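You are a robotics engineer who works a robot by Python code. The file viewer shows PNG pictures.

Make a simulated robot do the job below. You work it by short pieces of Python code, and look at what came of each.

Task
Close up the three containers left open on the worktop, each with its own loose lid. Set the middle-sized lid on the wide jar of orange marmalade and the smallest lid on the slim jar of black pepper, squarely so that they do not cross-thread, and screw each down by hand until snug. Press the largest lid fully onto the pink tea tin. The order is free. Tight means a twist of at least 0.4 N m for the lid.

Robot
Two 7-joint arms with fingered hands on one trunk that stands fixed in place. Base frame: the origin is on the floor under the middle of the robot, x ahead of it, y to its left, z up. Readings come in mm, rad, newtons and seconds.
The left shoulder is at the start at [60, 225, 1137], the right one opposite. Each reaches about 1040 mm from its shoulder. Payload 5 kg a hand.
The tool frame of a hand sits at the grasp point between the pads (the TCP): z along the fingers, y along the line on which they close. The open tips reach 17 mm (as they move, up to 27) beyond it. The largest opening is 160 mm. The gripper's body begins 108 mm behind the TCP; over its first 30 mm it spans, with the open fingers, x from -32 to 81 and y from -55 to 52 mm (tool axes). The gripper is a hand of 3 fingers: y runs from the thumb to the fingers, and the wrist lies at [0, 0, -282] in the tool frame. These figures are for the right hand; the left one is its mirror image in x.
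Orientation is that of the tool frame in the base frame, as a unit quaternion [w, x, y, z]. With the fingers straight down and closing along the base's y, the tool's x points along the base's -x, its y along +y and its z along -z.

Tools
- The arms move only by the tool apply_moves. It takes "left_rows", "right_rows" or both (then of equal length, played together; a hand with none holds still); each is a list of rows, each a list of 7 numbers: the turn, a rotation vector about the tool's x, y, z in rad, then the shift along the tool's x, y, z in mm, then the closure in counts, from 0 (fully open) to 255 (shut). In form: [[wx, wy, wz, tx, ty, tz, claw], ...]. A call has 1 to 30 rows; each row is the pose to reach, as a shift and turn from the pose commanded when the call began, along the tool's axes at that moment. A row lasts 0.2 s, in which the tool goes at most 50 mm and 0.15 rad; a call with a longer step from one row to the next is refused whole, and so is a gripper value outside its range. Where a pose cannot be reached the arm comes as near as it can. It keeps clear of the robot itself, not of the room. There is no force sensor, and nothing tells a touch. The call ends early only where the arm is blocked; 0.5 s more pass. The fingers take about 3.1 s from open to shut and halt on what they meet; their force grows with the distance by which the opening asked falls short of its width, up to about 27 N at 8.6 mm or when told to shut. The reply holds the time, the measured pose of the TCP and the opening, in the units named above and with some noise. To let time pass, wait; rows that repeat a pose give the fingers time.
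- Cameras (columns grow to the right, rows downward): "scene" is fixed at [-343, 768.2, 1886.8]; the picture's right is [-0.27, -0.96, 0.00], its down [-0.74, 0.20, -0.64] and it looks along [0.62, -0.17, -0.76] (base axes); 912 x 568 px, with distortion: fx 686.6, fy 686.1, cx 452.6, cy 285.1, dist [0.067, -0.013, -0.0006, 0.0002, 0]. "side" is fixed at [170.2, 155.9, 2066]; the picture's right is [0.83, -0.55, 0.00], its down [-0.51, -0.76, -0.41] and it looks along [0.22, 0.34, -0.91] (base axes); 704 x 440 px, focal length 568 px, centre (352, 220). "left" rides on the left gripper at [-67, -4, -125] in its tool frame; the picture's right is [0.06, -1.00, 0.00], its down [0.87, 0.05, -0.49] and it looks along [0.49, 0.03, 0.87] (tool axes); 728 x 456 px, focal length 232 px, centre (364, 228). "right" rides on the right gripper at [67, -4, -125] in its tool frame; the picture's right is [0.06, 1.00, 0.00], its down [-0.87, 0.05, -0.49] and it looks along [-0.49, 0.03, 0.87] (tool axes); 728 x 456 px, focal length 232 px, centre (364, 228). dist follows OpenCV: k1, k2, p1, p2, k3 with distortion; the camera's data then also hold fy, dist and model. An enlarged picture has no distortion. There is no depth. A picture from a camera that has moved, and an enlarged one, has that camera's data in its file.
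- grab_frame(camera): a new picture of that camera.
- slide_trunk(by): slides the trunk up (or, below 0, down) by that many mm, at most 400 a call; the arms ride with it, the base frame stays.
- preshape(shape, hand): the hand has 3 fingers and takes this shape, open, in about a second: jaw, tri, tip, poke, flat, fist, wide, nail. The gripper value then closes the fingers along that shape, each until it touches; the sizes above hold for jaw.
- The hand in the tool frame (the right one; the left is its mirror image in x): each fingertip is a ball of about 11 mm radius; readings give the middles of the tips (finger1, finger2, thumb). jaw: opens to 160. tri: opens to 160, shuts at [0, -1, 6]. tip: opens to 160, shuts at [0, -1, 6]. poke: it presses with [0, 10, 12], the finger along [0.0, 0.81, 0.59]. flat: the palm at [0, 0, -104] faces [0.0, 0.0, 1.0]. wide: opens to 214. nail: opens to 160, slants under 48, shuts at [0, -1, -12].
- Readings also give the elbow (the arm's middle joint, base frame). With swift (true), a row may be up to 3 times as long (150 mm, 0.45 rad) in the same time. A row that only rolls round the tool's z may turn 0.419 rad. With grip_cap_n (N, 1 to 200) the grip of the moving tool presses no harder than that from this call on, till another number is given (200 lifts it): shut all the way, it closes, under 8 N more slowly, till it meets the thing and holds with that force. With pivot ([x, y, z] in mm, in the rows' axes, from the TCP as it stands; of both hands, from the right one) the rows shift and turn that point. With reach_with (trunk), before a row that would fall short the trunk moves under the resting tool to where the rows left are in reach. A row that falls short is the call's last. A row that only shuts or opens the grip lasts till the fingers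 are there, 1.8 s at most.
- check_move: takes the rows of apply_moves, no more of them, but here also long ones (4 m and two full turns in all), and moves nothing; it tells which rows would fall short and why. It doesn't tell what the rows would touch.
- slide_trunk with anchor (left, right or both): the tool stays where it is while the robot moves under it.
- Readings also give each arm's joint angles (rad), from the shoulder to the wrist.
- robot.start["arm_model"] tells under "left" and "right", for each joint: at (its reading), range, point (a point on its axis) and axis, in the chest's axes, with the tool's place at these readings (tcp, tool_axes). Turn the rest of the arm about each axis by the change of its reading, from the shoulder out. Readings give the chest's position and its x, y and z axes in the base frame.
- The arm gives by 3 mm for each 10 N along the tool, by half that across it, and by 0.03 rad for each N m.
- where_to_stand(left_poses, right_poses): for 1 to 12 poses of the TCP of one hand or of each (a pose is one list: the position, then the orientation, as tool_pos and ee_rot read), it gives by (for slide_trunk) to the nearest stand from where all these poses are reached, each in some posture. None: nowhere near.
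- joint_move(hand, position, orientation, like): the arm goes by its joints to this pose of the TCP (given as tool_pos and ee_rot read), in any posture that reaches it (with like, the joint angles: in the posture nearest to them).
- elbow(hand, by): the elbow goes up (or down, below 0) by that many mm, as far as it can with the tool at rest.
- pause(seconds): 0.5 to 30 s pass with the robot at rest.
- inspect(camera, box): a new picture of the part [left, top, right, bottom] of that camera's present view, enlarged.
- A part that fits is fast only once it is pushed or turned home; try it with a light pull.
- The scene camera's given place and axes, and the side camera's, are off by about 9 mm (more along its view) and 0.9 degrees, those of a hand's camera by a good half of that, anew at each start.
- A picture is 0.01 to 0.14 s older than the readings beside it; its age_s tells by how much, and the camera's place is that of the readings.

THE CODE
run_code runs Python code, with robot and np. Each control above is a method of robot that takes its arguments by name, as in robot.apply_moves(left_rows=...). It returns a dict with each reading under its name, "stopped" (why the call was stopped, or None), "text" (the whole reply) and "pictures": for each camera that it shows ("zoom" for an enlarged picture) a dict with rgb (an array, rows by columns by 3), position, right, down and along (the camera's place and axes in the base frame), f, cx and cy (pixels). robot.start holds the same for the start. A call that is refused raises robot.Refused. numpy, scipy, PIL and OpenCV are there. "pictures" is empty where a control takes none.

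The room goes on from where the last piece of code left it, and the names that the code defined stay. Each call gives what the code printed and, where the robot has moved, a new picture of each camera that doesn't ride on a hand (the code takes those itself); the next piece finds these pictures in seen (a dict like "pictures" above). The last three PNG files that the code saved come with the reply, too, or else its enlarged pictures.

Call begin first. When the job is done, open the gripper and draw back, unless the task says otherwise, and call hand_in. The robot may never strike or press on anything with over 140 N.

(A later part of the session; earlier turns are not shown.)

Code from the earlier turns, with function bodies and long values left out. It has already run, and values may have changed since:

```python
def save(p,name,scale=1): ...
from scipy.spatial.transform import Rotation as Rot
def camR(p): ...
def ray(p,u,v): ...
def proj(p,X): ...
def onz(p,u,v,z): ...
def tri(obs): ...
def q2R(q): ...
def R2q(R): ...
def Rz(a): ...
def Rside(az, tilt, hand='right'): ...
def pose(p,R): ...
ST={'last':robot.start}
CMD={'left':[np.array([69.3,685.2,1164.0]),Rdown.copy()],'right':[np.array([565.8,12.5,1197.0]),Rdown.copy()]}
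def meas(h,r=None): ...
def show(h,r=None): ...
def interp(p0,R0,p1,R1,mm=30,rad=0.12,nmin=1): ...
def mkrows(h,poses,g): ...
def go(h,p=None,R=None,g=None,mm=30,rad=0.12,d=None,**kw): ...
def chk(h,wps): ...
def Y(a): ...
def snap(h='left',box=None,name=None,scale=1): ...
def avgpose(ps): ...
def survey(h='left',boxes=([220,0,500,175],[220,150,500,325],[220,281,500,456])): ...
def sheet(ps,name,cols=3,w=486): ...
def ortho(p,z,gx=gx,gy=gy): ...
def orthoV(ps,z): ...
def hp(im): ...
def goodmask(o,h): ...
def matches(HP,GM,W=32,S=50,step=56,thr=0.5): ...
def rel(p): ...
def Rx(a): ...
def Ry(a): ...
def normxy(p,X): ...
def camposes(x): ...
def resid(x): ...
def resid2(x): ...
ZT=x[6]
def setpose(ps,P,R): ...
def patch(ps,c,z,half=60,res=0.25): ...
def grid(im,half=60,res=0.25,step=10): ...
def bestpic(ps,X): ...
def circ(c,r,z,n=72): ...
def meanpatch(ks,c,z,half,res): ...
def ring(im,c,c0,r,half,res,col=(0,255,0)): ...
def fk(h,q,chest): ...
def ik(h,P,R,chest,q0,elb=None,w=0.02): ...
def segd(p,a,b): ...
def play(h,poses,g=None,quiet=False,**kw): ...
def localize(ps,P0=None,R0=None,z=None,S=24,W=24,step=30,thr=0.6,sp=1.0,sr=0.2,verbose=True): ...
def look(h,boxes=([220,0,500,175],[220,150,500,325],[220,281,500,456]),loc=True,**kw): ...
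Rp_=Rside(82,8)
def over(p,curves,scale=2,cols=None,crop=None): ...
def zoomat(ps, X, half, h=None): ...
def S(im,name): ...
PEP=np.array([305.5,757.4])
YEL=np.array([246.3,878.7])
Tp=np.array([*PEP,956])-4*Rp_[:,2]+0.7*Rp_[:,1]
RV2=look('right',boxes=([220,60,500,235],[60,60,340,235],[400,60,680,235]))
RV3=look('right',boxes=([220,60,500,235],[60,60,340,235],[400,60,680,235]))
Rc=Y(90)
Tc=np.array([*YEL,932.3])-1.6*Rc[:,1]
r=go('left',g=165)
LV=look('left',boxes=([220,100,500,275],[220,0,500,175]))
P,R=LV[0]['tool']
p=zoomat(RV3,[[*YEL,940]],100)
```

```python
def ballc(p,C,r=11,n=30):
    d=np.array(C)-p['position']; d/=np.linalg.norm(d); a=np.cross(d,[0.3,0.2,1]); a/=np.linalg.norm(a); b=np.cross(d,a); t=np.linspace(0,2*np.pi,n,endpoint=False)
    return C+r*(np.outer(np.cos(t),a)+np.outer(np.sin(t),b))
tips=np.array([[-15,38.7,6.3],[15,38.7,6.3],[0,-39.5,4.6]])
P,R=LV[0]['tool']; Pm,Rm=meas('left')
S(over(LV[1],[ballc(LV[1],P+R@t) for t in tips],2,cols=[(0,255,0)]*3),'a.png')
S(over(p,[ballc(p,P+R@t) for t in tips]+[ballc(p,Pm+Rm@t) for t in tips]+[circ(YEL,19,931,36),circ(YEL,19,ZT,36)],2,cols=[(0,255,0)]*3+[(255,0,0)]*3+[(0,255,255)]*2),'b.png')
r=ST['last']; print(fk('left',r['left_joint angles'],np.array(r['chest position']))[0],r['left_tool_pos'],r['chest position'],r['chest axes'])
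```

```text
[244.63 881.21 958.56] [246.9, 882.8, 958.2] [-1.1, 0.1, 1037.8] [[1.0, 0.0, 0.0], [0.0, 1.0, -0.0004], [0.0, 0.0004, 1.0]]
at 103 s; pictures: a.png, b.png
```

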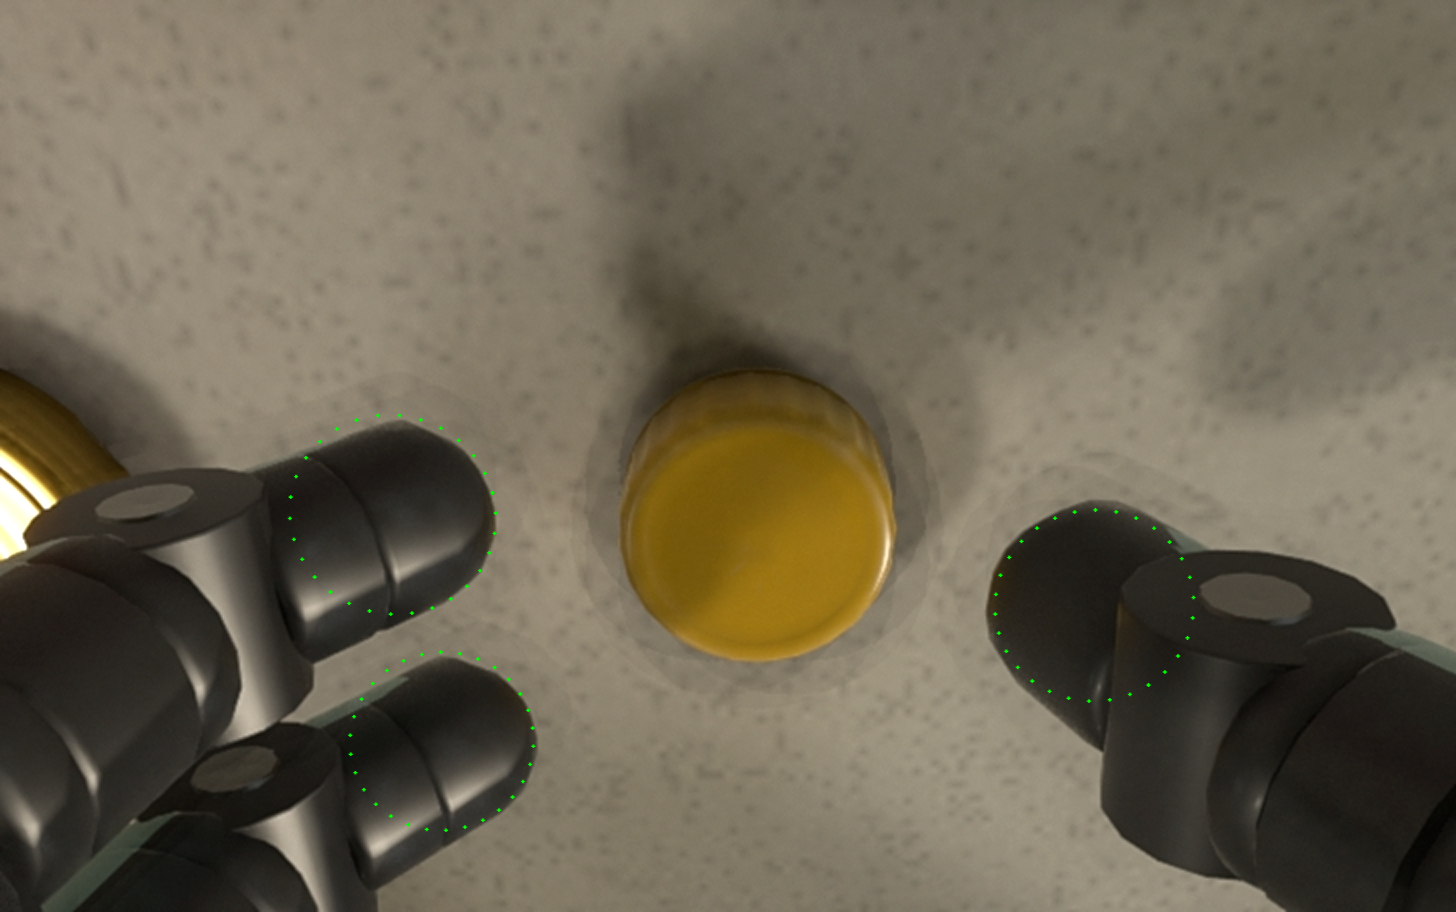

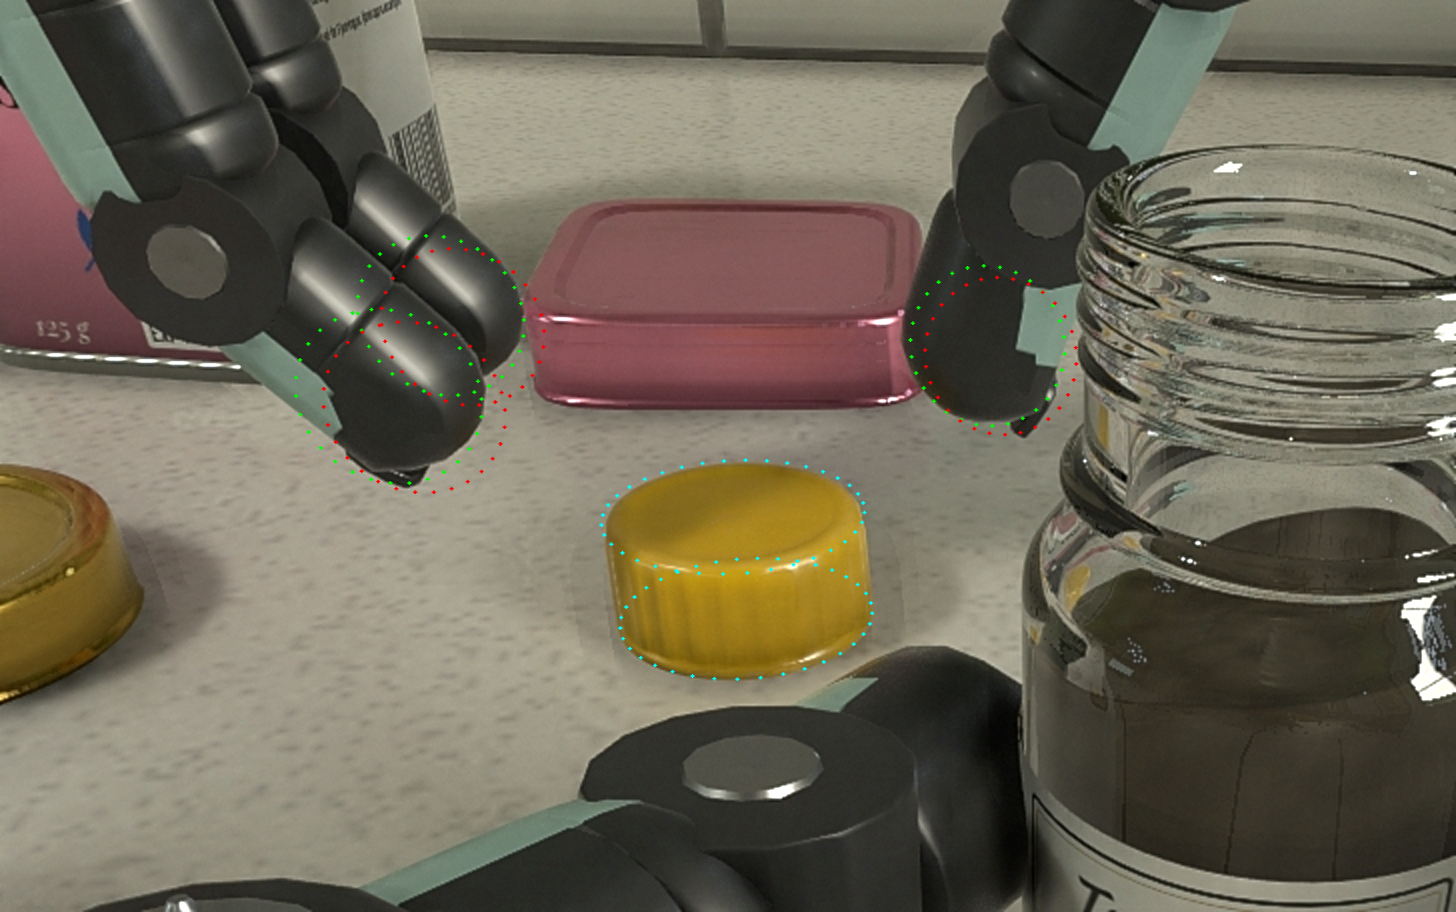

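```python
LB=([220,100,500,275],[220,0,500,175])
def where(h='left',boxes=LB,**kw):
    ps=look(h,boxes=boxes,verbose=False,sp=3,sr=0.3,**kw); ST['ps_'+h]=ps; return ps[0]['tool']
def servo(h,P,R,tol=0.5,n=4,mm=8,rot=True,boxes=LB,**kw):
    P=np.array(P,float)
    for k in range(n+1):
        Pt,Rt=where(h,boxes); e=P-Pt; er=Rot.from_matrix(R@Rt.T).as_rotvec()
        print('  servo err',e,np.degrees(er))
        if (np.abs(e).max()<tol and (not rot or np.degrees(np.abs(er).max())<0.3)) or k==n: break
        go(h,CMD[h][0]+e,(Rot.from_rotvec(er).as_matrix()@CMD[h][1]) if (rot and np.degrees(np.abs(er).max())>0.2) else None,mm=mm,quiet=True,**kw)
    return Pt,Rt
servo('left',Tc+[0,0,8],Rc)
servo('left',Tc,Rc,n=2); show('left')
p=zoomat(RV3,[[*YEL,940]],100); save(p,'a.png',1.3)
r=play('left',[tuple(CMD['left'])]*2,255,grip_cap_n=5); print(r['left_fingertips'])
r=play('left',[tuple(CMD['left'])]*2,255,grip_cap_n=14); print(r['left_fingertips'])
P,R=where(); print(P); S(over(ST['ps_left'][1],[circ(YEL,19,931,36)],1.5),'b.png')
p=zoomat(RV3,[[*YEL,940]],100); S(over(p,[circ(YEL,19,931,36),circ(YEL,19,ZT,36)],1.5),'c.png')
```

```text
servo err [  2.92  -1.22 -20.54] [ 0.06 -0.11  0.09]
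  servo err [-1.53  1.64 -0.71] [ 0.08 -0.13  0.09]
  servo err [0.19 0.58 0.85] [ 0.06 -0.13  0.11]
  servo err [-0.15 -0.72  0.17] [ 0.05 -0.12  0.1 ]
  servo err [ 1.18 -0.35 -0.2 ] [ 0.05 -0.12  0.1 ]
  servo err [ 1.18 -0.35 -8.2 ] [ 0.05 -0.12  0.1 ]
  servo err [-0.7   0.91  0.05] [ 0.1  -0.11  0.09]
  servo err [-0.31 -0.2  -0.27] [ 0.09 -0.13  0.08]
left t 107.1 p [249.2 880.7 930.2] dp [-0.61  1.17  1.28] dR(deg) [-0.08  0.08  0.  ] open 57.0 q [1.094, 0.545, -0.284, 0.97, -0.398, 1.555, 1.363] elb [161.2, 541.2, 1268.5] chest 1037.8 stop None
left t 108.9 p [249.4 880.7 930.3] dp [-0.41  1.17  1.38] dR(deg) [-0.08  0.08  0.  ] open 34.6 q [1.093, 0.545, -0.284, 0.97, -0.398, 1.555, 1.363] elb [161.2, 541.2, 1268.5] chest 1037.8 stop None
[[-14.7, 25.7, 5.6], [14.4, 27.7, 5.4], [-0.1, -27.0, 4.4]]
left t 109.7 p [249.4 880.7 930.3] dp [-0.41  1.17  1.38] dR(deg) [-0.08  0.08  0.  ] open 30.7 q [1.093, 0.545, -0.284, 0.97, -0.398, 1.555, 1.363] elb [161.2, 541.2, 1268.5] chest 1037.8 stop None
[[-15.4, 24.9, 5.7], [14.7, 26.1, 6.1], [-0.1, -25.8, 3.1]]
[248.47 878.86 932.62]
at 110 s; pictures: scene, side, a.png, b.png, c.png
```

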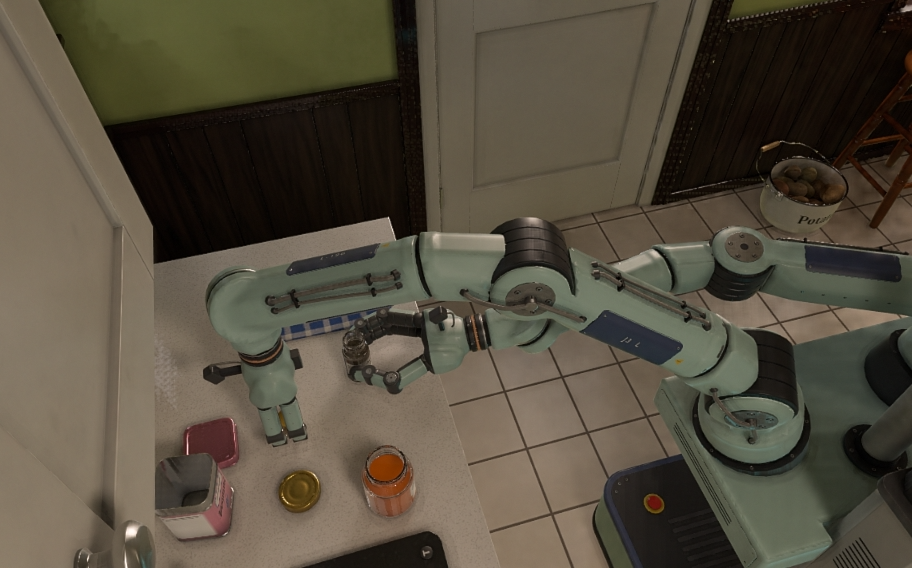

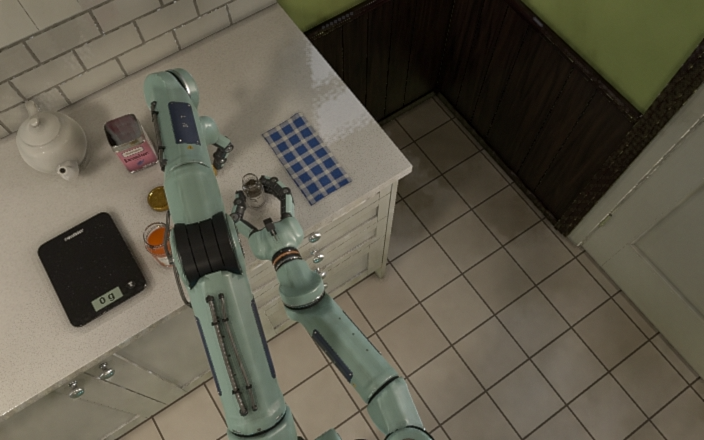

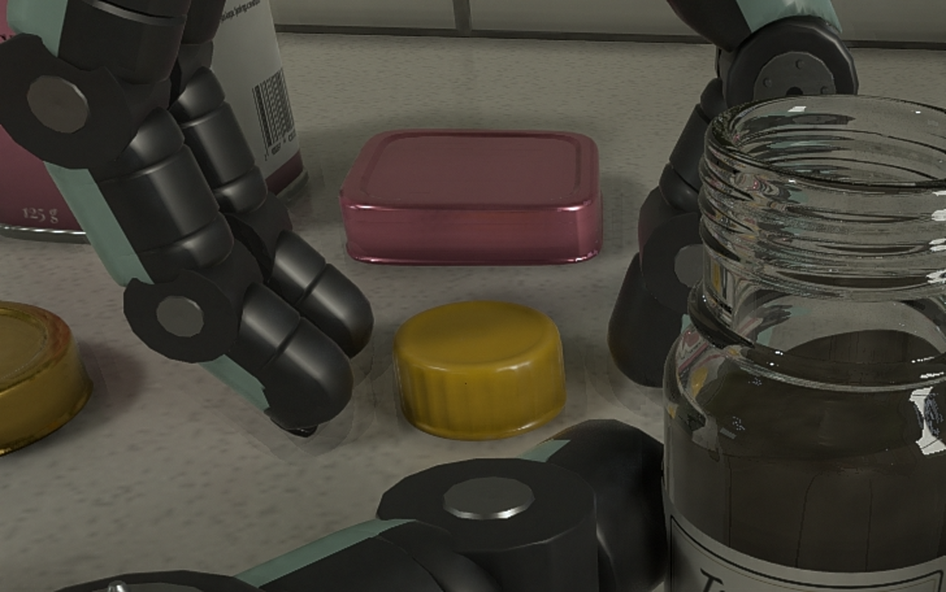

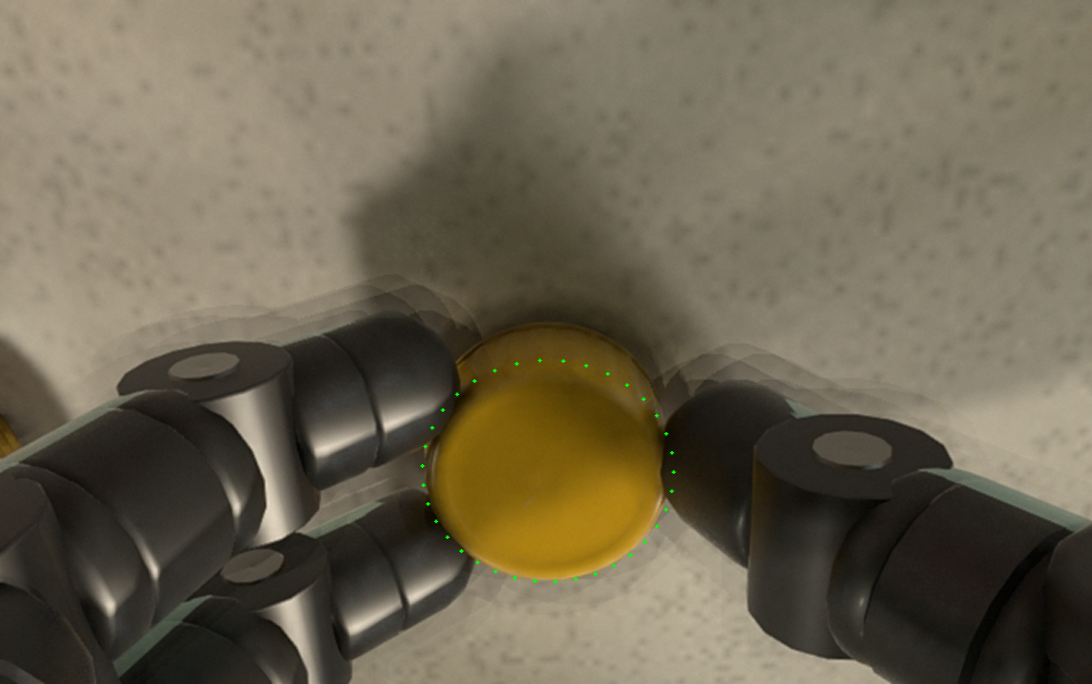

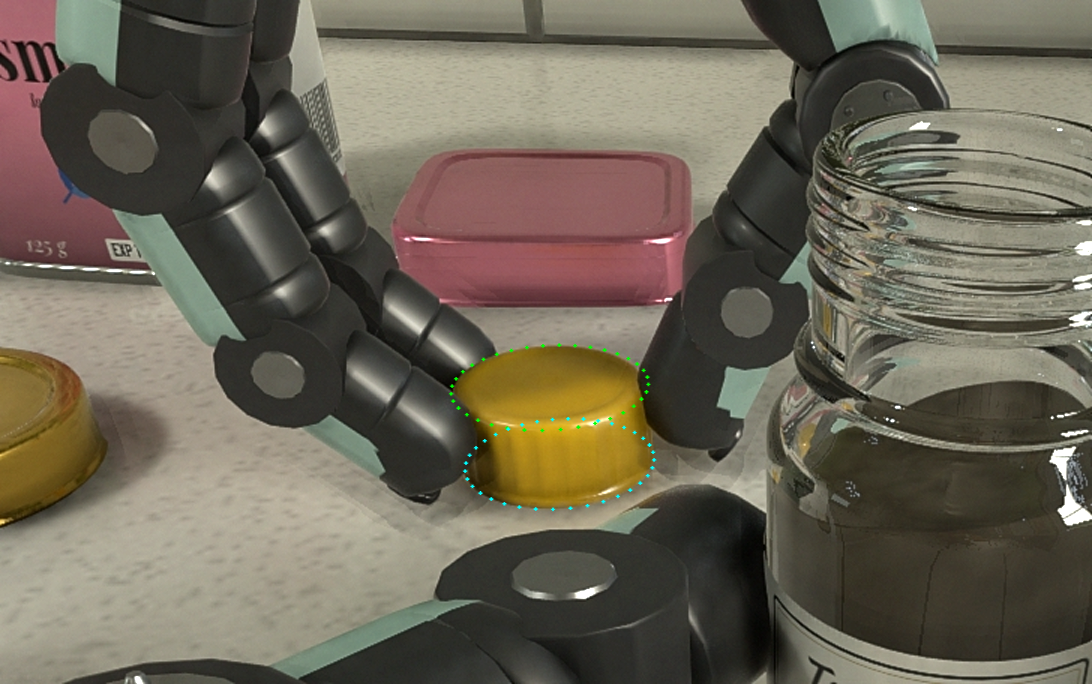

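```python
P,R=ST['ps_left'][0]['tool']; CAPT=R.T@(np.array([*YEL,ZT])-P); CAPN=R.T@np.array([0,0,1.]); print(CAPT,CAPN)
G0=ST['ps_left'][1]
go('left',d=(0,0,15),mm=5); go('left',(255,850,1060),mm=20)
chk('left',[((305,757,1060),Y(165)),((305,757,1015),Y(165)),((305,757,1015),Y(60)),((305,757,1015),Y(-40)),((305,757,1015),Y(-140))])
go('left',(300,765,1062),Y(165),mm=15)
def capose(c,z,R): return np.array([c[0],c[1],z])-R@CAPT
Pt,Rt=servo('left',capose(PEP,1022,Y(165)),Y(165),n=1); show('left')
def capcurves(Pt,Rt,r,hh,n=36):
    b=Pt+Rt@CAPT; return [b+(circ((0,0),r,0,n))@Rt.T, b+(circ((0,0),r,-hh,n))@Rt.T]
RV3=look('right',boxes=([220,60,500,235],[60,60,340,235],[400,60,680,235]))
p=zoomat(RV3,[[*PEP,1018]],80); S(over(p,capcurves(Pt,Rt,18.7,17)+[circ(PEP,16.2,1012,36)],2),'a.png')
p=ST['ps_left'][1]; S(over(p,capcurves(Pt,Rt,18.7,17)+[circ(PEP,16.2,1012,36)],1.5),'b.png')
```

```text
[ 0.15  2.13 18.82] [ 0.  0. -1.]
left t 110.8 p [249.4 883.  945.9] dp [-0.41  3.47  1.98] dR(deg) [0.   0.16 0.  ] open 30.7 q [1.091, 0.538, -0.291, 0.939, -0.415, 1.604, 1.342] elb [163.0, 540.3, 1268.0] chest 1037.8 stop None
left t 112.4 p [ 255.7  851.4 1062.8] dp [0.7 1.4 2.8] dR(deg) [0.   0.16 0.  ] open 30.7 q [1.016, 0.438, -0.34, 0.808, -0.571, 1.92, 1.227] elb [155.4, 513.0, 1304.2] chest 1037.8 stop None
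every row is in reach
left fingertips at the last pose, as now bent (base frame): [[309.0, 730.0, 1010.0], [333.0, 748.0, 1010.0], [288.0, 778.0, 1012.0]]
left t 115.0 p [ 301.1  766.9 1061.3] dp [ 1.1  1.9 -0.7] dR(deg) [-0.11  0.01  0.18] open 30.7 q [0.674, 0.241, -0.483, 1.206, -0.548, 1.684, 2.815] elb [148.6, 442.3, 1364.5] chest 1037.4 stop None
  servo err [  6.26  -6.76 -21.14] [ 0.05  0.02 -0.19]
  servo err [ 2.37 -0.98 -1.21] [ 0.12 -0.01 -0.  ]
left t 115.9 p [ 304.9  759.9 1041.8] dp [-1.36  1.66  0.94] dR(deg) [-0.13 -0.1   0.05] open 30.7 q [0.661, 0.237, -0.482, 1.271, -0.522, 1.607, 2.861] elb [151.9, 442.3, 1364.7] chest 1037.4 stop None
localize n 152 corr [-0.43 -0.64  0.07 -0.02 -0.    0.23] medres 0.02
at 116 s; pictures: scene, side, a.png, b.png
```

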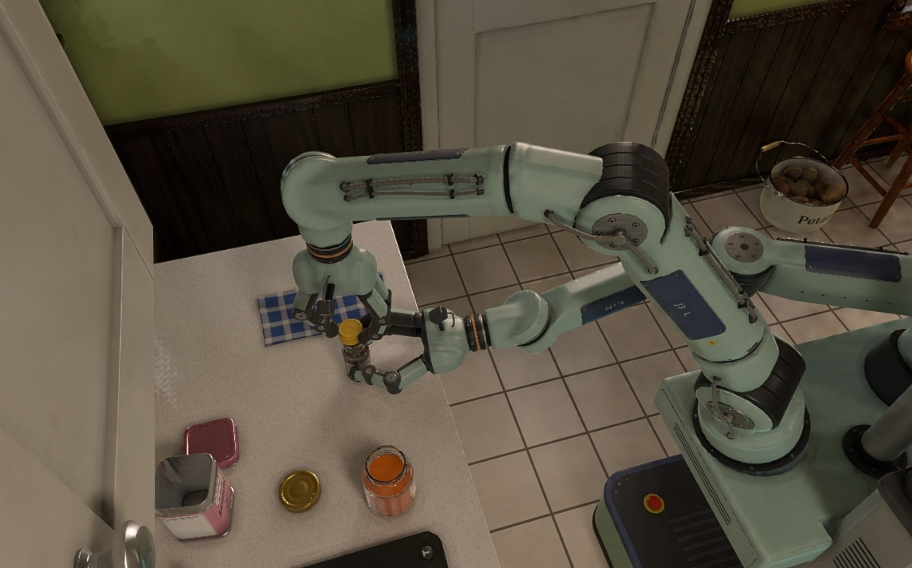

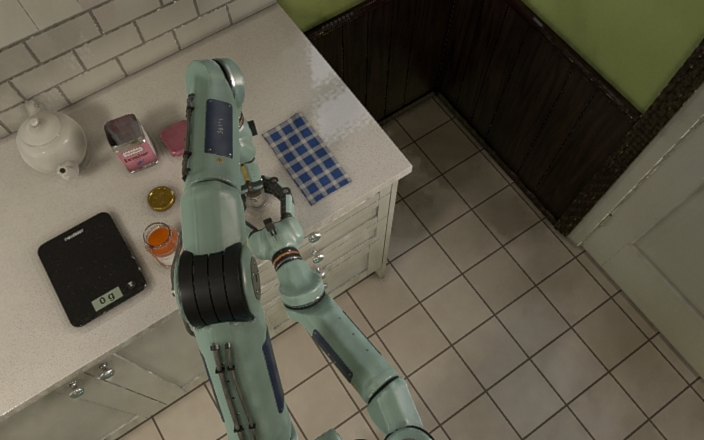

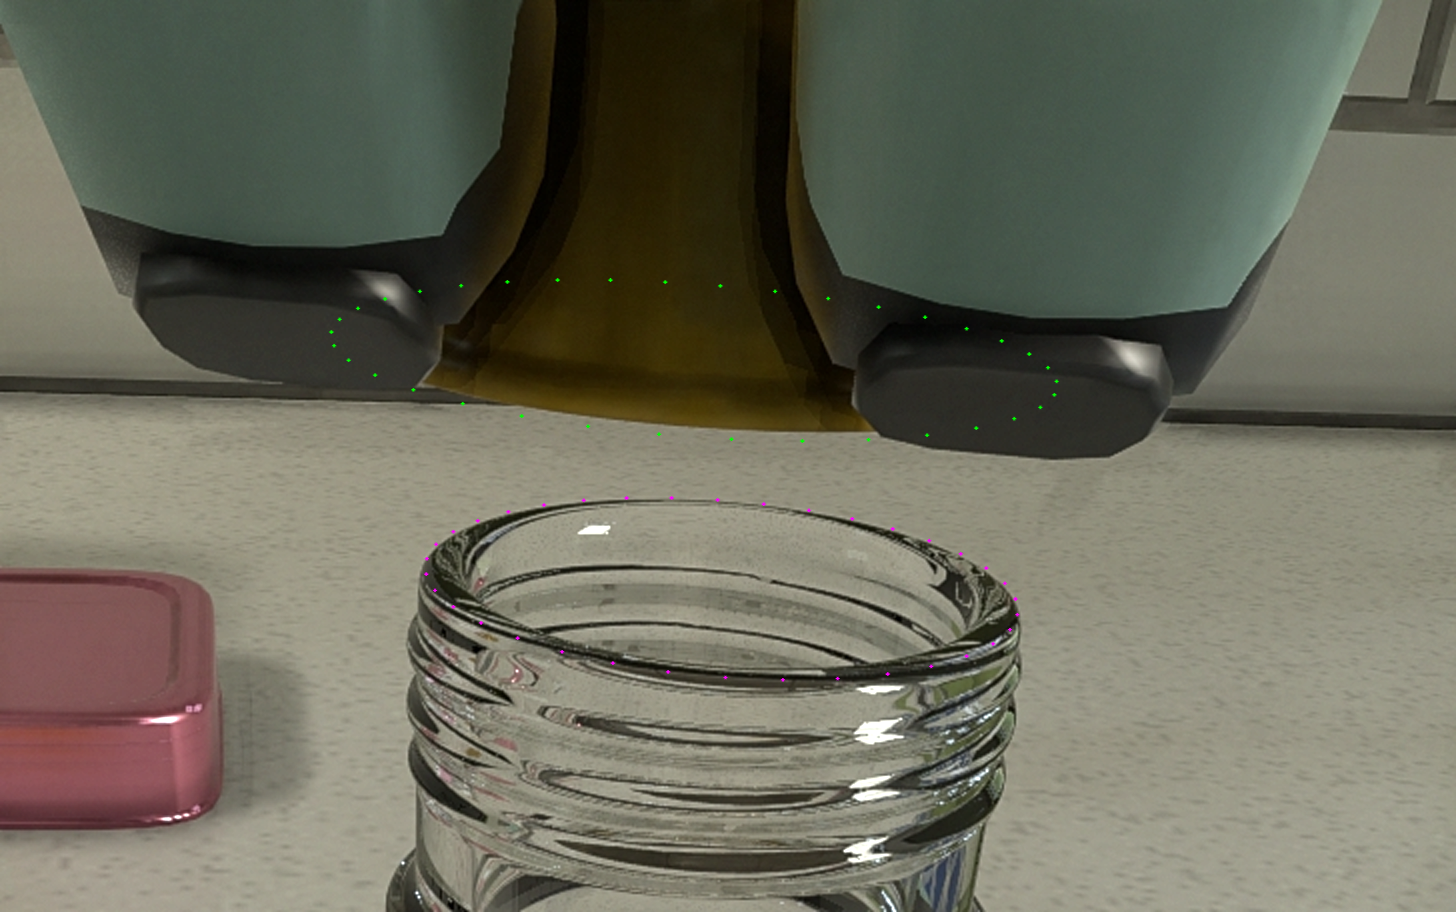

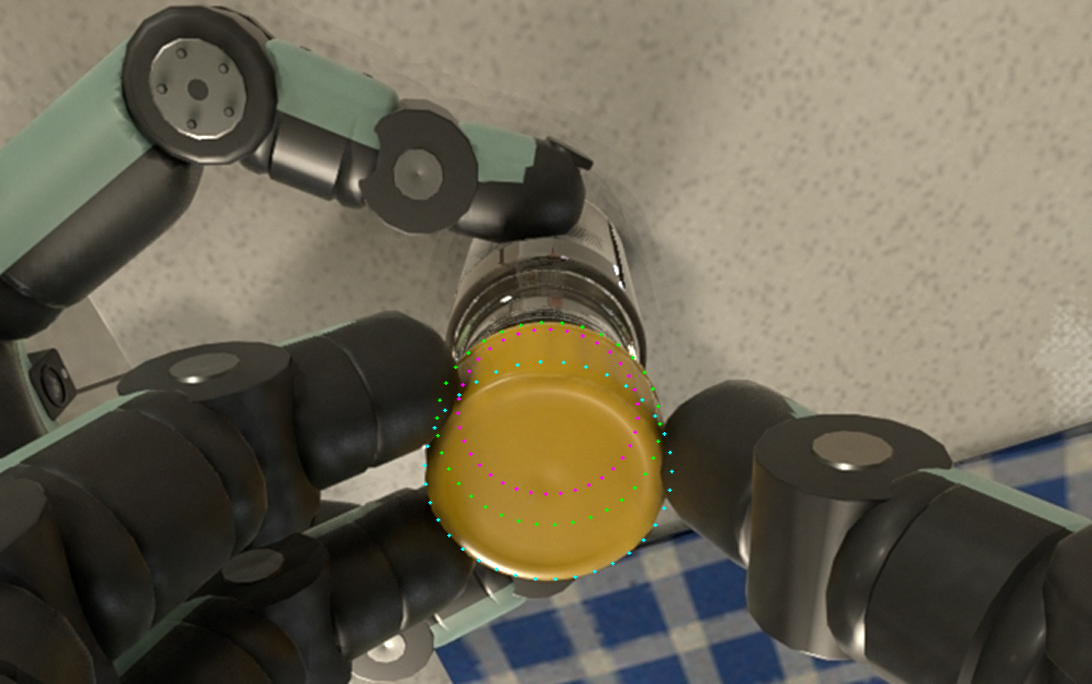

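```python
def arc(h,c,deg,dz=0,step=6,**kw):
    P0,R0=CMD[h]; c=np.array([c[0],c[1],P0[2]]); n=max(1,int(np.ceil(abs(deg)/step)))
    return play(h,[(c+Rz(deg*k/n)@(P0-c)+[0,0,dz*k/n],Rz(deg*k/n)@R0) for k in range(1,n+1)],**kw)
def capaxis(): return (CMD['left'][0]+CMD['left'][1]@CAPT)[:2]
arc('left',capaxis(),-85,step=7.5)
Pt,Rt=where(); print(Pt+Rt@CAPT)
RV3=look('right',boxes=([220,60,500,235],[60,60,340,235],[400,60,680,235]))
p=zoomat(RV3,[[*PEP,1024]],90); S(over(p,capcurves(Pt,Rt,18.7,17)+[circ(PEP,16.2,1012,36)],2),'a.png')
```

```text
left t 118.8 p [ 308.2  757.8 1040.4] dp [ 0.23  1.88 -0.46] dR(deg) [-0.32  0.03 -0.3 ] open 30.7 q [0.768, 0.227, -0.33, 1.271, -0.572, 1.614, 1.41] elb [139.0, 442.7, 1365.9] chest 1037.4 stop None
[ 303.88  758.25 1023.73]
localize n 151 corr [-0.84 -0.55  0.07 -0.02  0.01  0.01] medres 0.02
at 119 s; pictures: scene, side, a.png
```

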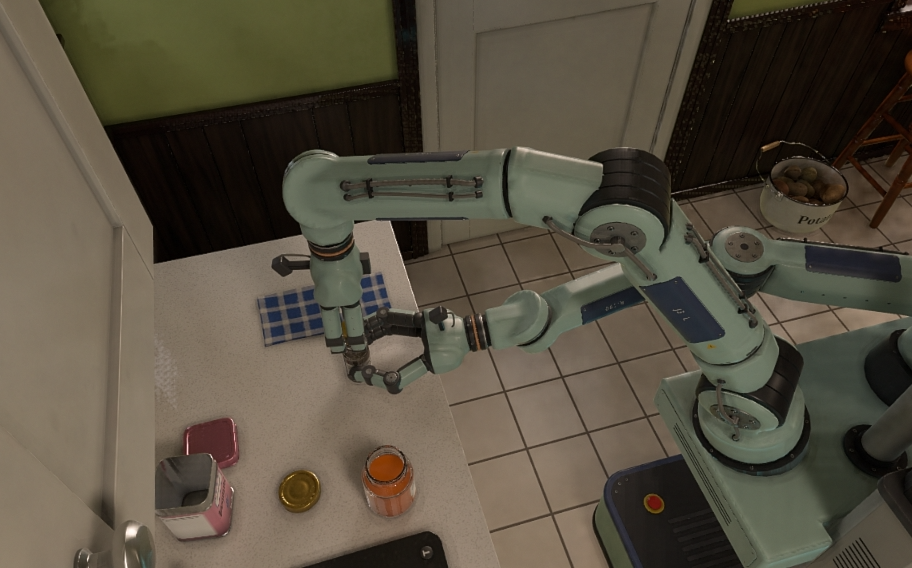

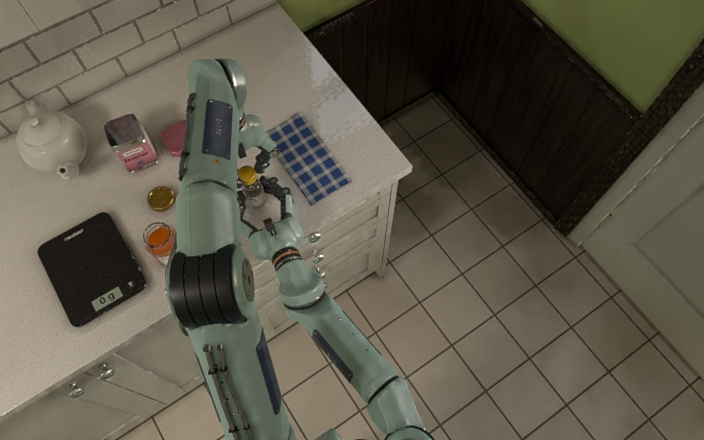

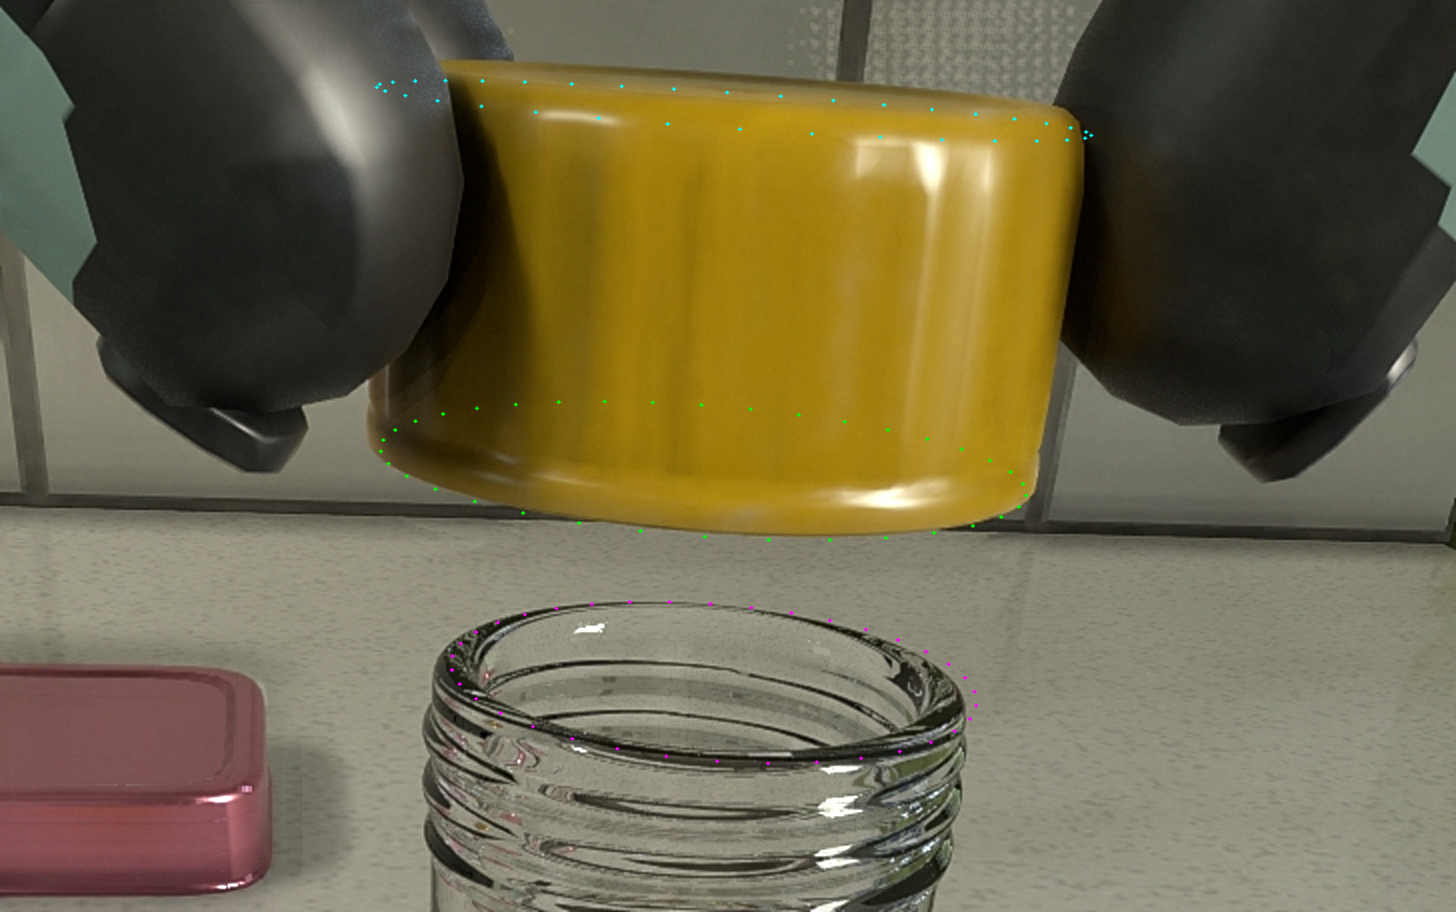

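```python
RB=([220,60,500,235],[60,60,340,235],[400,60,680,235])
def rjar():
    # the jar's rim follows the right hand
    Pt,Rt=where('right',RB); return Pt+Rt@JART, Rt@JARN
P,R=RV3[0]['tool']; JART=R.T@(np.array([304.7,757.5,1012])-P); JARN=R.T@np.array([0,0,1.])
def state(tag=''):
    J,Jn=rjar(); Pt,Rt=where(); C=Pt+Rt@CAPT; Pc=CMD['left'][0]+CMD['left'][1]@CAPT
    print(tag,'jar',J,'cap-jar',C-J,'cam-cmd',C-Pc,'read-cmd',meas('left')[0]-CMD['left'][0],'tilt',np.degrees(Rot.from_matrix(Rt@CMD['left'][1].T).as_rotvec()),'open',ST['last']['left_opening']); return C-J,Pt,Rt,J
def pic(name,Pt,Rt,J,r=18.7,hh=18,rj=16.2,half=100,scale=1.5,dz=0):
    p=zoomat(ST['ps_right'],[J+[0,0,dz]],half); im=over(p,capcurves(Pt,Rt,r,hh)+[circ(J,rj,J[2],36)],scale)
    if name: S(im,name)
    return im
e,Pt,Rt,J=state()
go('left',d=(-e[0],-e[1],-e[2]+2.5),mm=4,quiet=True); e,Pt,Rt,J=state()
for k in range(3):
    if np.hypot(*e[:2])<0.7: break
    go('left',d=(-e[0]*.7,-e[1]*.7,0),quiet=True); e,Pt,Rt,J=state()
ims=[pic(None,Pt,Rt,J,scale=1)]
for k in range(3):
    go('left',d=(-e[0]*.4,-e[1]*.4,-3),mm=1.5,quiet=True); e,Pt,Rt,J=state(); ims.append(pic(None,Pt,Rt,J,scale=1))
sheet(ims,'a.png',cols=2,w=728)
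```

```text
jar [ 304.7   757.51 1011.99] cap-jar [-0.8   0.72 11.72] cam-cmd [-1.96  2.08  1.67] read-cmd [ 0.23  1.88 -0.46] tilt [-0.28  0.04 -0.23] open 30.7
 jar [ 304.68  757.44 1012.05] cap-jar [-0.58 -0.13  3.03] cam-cmd [-2.55  1.89  2.25] read-cmd [-0.07  2.1   0.86] tilt [-0.27  0.04 -0.02] open 30.7
 jar [ 304.65  757.44 1012.04] cap-jar [-0.79 -0.33 -1.09] cam-cmd [-3.02  1.63  1.13] read-cmd [-1.4   1.95  1.86] tilt [-0.28  0.04 -0.04] open 30.7
 jar [ 304.66  757.43 1012.05] cap-jar [ 0.37 -0.13 -2.47] cam-cmd [-2.17  1.69  2.75] read-cmd [-0.52  1.71  1.56] tilt [-0.27  0.03 -0.02] open 30.7
 jar [ 304.65  757.48 1012.01] cap-jar [-0.55 -0.05 -5.64] cam-cmd [-2.95  1.76  2.55] read-cmd [-1.27  1.06  1.96] tilt [-0.3   0.03 -0.  ] open 30.7
at 123 s; pictures: scene, side, a.png
```

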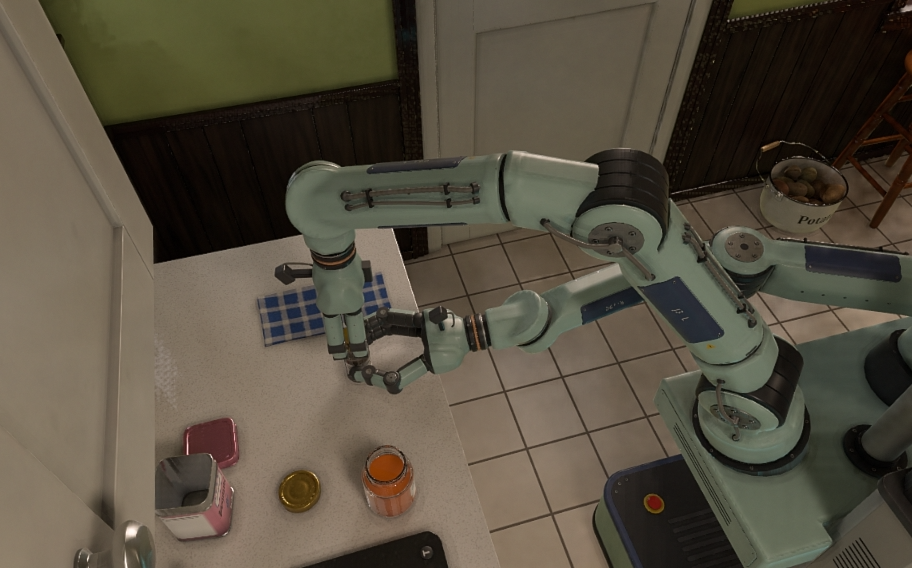

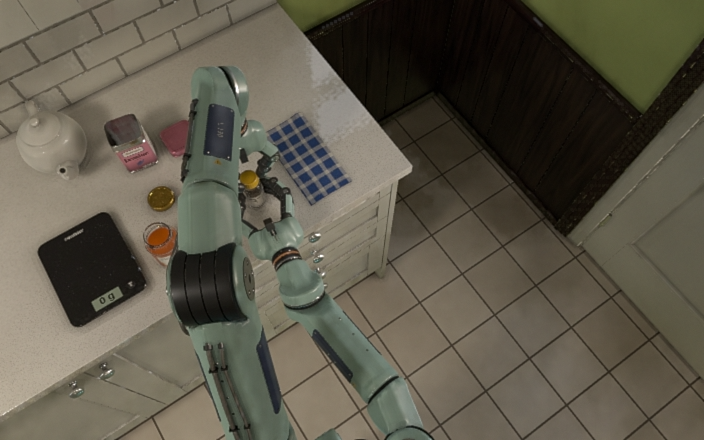

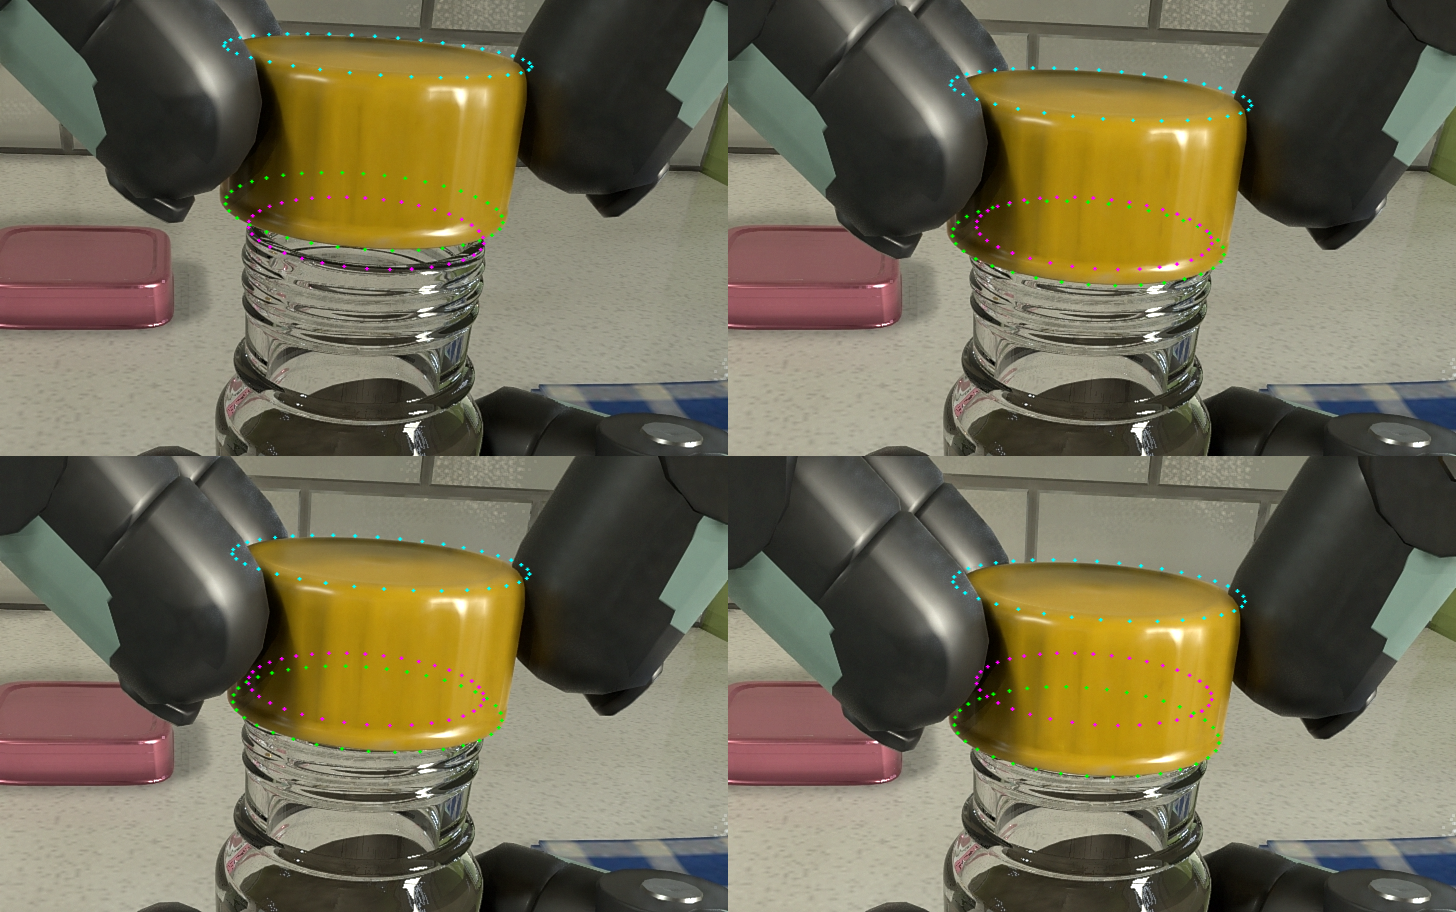

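```python
ims=[]
for k in range(6):
    z0=e[2]
    go('left',d=(-e[0]*.4,-e[1]*.4,-2),mm=1,quiet=True); e,Pt,Rt,J=state(); ims.append(pic(None,Pt,Rt,J,scale=1))
    dev=(Pt+Rt@CAPT-CMD['left'][0]-CMD['left'][1]@CAPT)[2]
    if dev>3.6: break
sheet(ims,'a.png',cols=2,w=728); show('left')
```

```text
jar [ 304.69  757.46 1012.03] cap-jar [ 0.91  0.48 -7.61] cam-cmd [-1.67  2.25  2.6 ] read-cmd [0.31 2.64 0.96] tilt [-0.28  0.05 -0.01] open 30.6
 jar [ 304.69  757.44 1012.03] cap-jar [ 0.06 -0.1  -9.74] cam-cmd [-2.16  1.85  2.47] read-cmd [0.17 2.23 1.66] tilt [-0.24  0.04 -0.03] open 30.2
 jar [ 304.41  757.43 1012.03] cap-jar [  0.02  -0.1  -11.59] cam-cmd [-2.46  1.8   2.62] read-cmd [-1.3   1.39  2.26] tilt [-0.23 -0.01 -0.02] open 30.2
 jar [ 304.56  757.5  1012.06] cap-jar [  0.25   0.01 -11.76] cam-cmd [-2.07  1.94  4.48] read-cmd [-0.9   1.55  4.16] tilt [-0.19  0.02  0.03] open 30.2
left t 126.1 p [ 308.1  756.9 1018.8] dp [-0.9   1.55  4.16] dR(deg) [-0.16  0.01  0.02] open 30.2 q [0.771, 0.236, -0.332, 1.325, -0.536, 1.532, 1.449] elb [141.1, 450.3, 1363.3] chest 1037.5 stop None
at 126 s; pictures: scene, side, a.png
```

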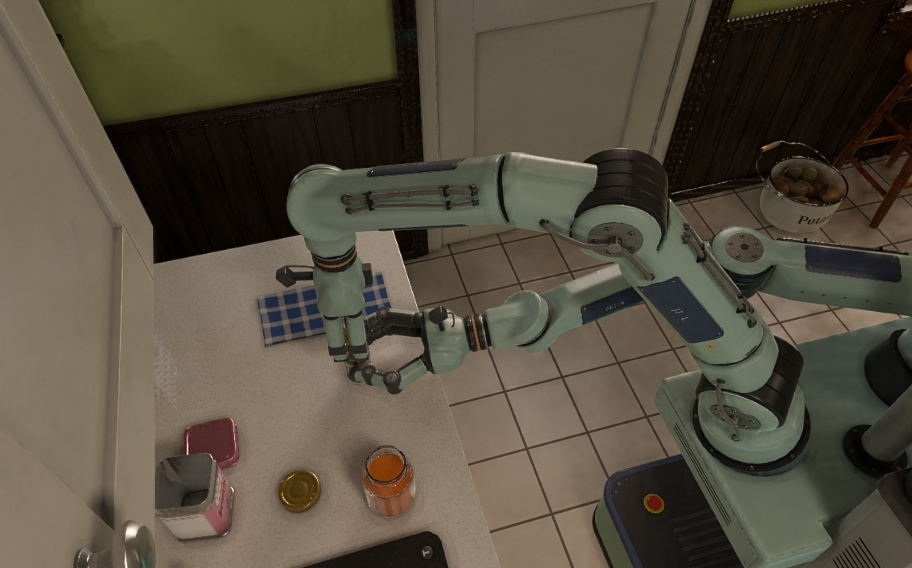

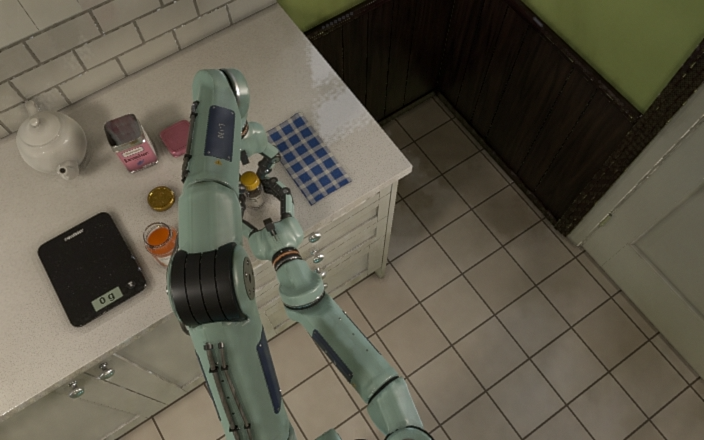

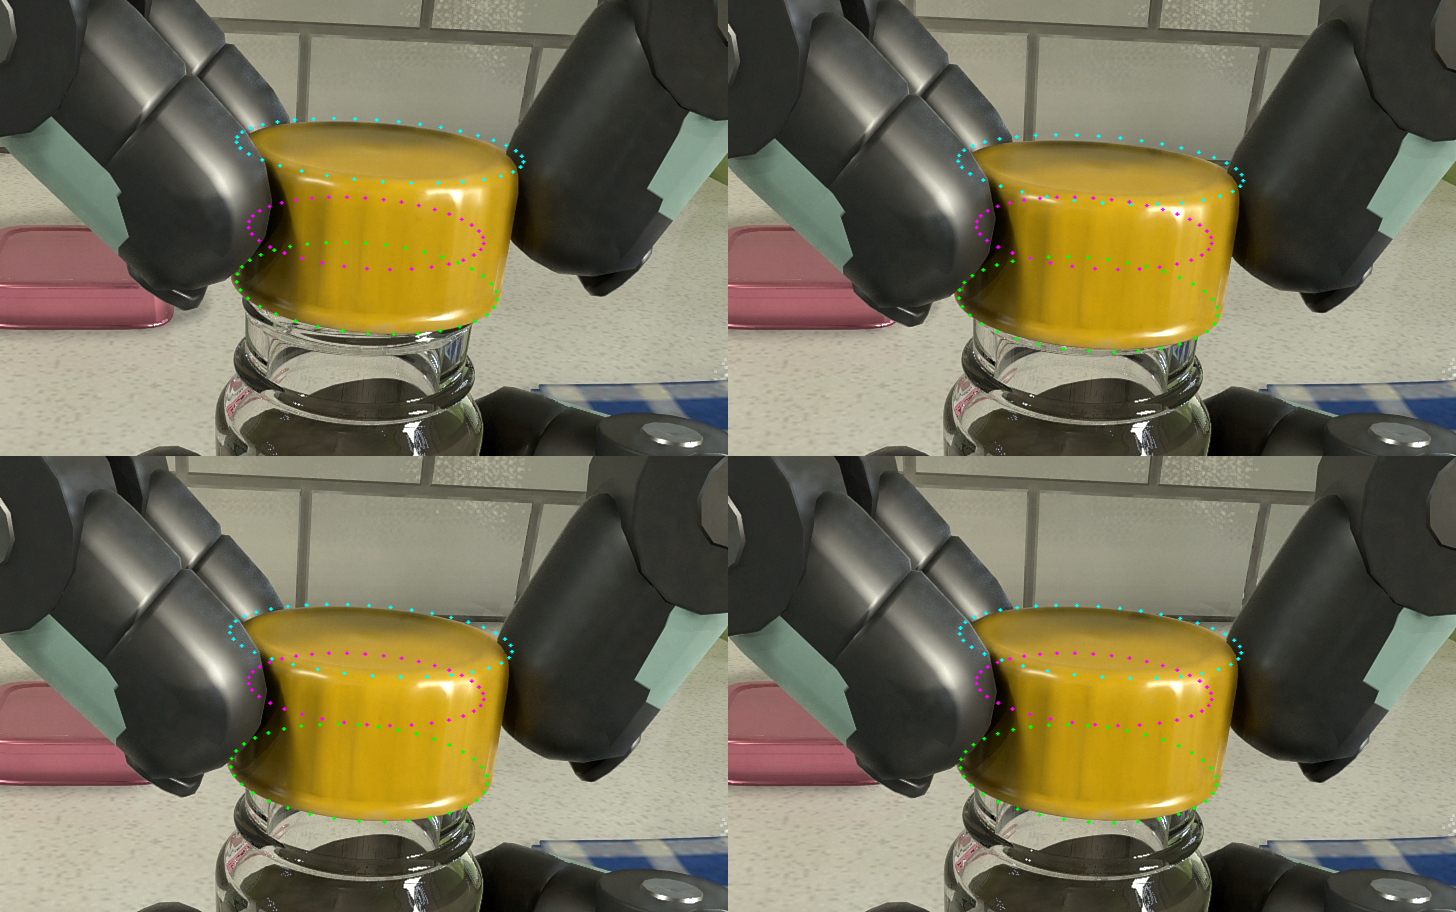

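```python
r=play('left',[tuple(CMD['left'])]*2,255,grip_cap_n=200); print(r['left_fingertips'])
e,Pt,Rt,J=state('grip')
def yaw(R): return np.degrees(np.arctan2(-R[1,0],-R[0,0]))
ims=[]
for k in range(6):
    arc('left',capaxis(),-35,dz=-0.3,step=5,quiet=True)
    e,Pt,Rt,J=state('yaw %.0f'%yaw(CMD['left'][1])); Rr=ST['ps_right'][0]['tool'][1]
    print('    right twist',np.degrees(Rot.from_matrix(Rr@CMD['right'][1].T).as_rotvec()),ST['last']['left_joint angles'])
    ims.append(pic(None,Pt,Rt,J,scale=1,half=150,dz=-20))
    if abs(yaw(Rt)-yaw(CMD['left'][1]))>0.8: break
sheet(ims,'a.png',cols=2,w=728)
```

```text
left t 126.7 p [ 308.3  755.7 1016.2] dp [-0.7   0.35  1.56] dR(deg) [-0.16  0.01  0.02] open 29.6 q [0.77, 0.236, -0.332, 1.323, -0.538, 1.532, 1.449] elb [141.1, 450.3, 1363.3] chest 1037.4 stop None
[[-15.7, 23.3, 5.2], [14.7, 26.1, 6.1], [-0.5, -25.4, 3.9]]
grip jar [ 304.65  757.45 1012.02] cap-jar [  0.4    0.05 -12.06] cam-cmd [-1.82  1.93  4.14] read-cmd [-0.7   0.35  1.56] tilt [-0.2   0.05  0.04] open 29.6
yaw 45 jar [ 304.84  757.47 1012.05] cap-jar [  0.66   0.07 -12.78] cam-cmd [-1.37  1.97  3.75] read-cmd [0.72 1.63 2.26] tilt [0.17 0.27 0.24] open 29.6
    right twist [-0.3   0.08  0.11] [0.81, 0.227, -0.272, 1.335, -0.56, 1.522, 0.867]
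yaw 10 jar [ 304.59  757.44 1012.03] cap-jar [  0.48  -0.45 -13.12] cam-cmd [-1.81  1.42  3.69] read-cmd [-0.59  0.7   3.66] tilt [0.02 0.   0.27] open 29.5
    right twist [-0.3   0.07  0.12] [0.857, 0.22, -0.213, 1.346, -0.571, 1.518, 0.265]
yaw -25 jar [ 305.05  757.35 1012.1 ] cap-jar [  0.68  -0.59 -13.72] cam-cmd [-1.15  1.18  3.46] read-cmd [-0.01  0.32  2.86] tilt [0.2  0.02 0.17] open 29.3
    right twist [-0.29  0.13  0.1 ] [0.901, 0.215, -0.159, 1.353, -0.586, 1.511, -0.332]
yaw -60 jar [ 304.79  757.44 1012.07] cap-jar [  0.33  -0.81 -14.3 ] cam-cmd [-1.75  1.07  3.15] read-cmd [-0.01  0.62  3.16] tilt [-0.02 -0.02  0.06] open 29.3
    right twist [-0.29  0.11  0.1 ] [0.997, 0.213, -0.044, 1.347, -0.616, 1.522, -0.934]
yaw -95 jar [ 305.08  757.83 1012.22] cap-jar [  0.53   0.15 -14.59] cam-cmd [-1.26  2.41  3.31] read-cmd [0.06 1.69 1.16] tilt [-0.23 -0.23  0.04] open 29.3
    right twist [-0.31  0.19  0.1 ] [1.042, 0.22, 0.007, 1.335, -0.627, 1.531, -1.546]
yaw -130 jar [ 304.95  757.76 1012.12] cap-jar [  0.18  -0.15 -14.88] cam-cmd [-1.74  2.04  3.22] read-cmd [-1.25  1.57  1.66] tilt [-0.24 -0.15 -0.2 ] open 29.3
    right twist [-0.29  0.15  0.11] [1.082, 0.223, 0.058, 1.332, -0.644, 1.536, -2.154]
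at 137 s; pictures: scene, side, a.png
```

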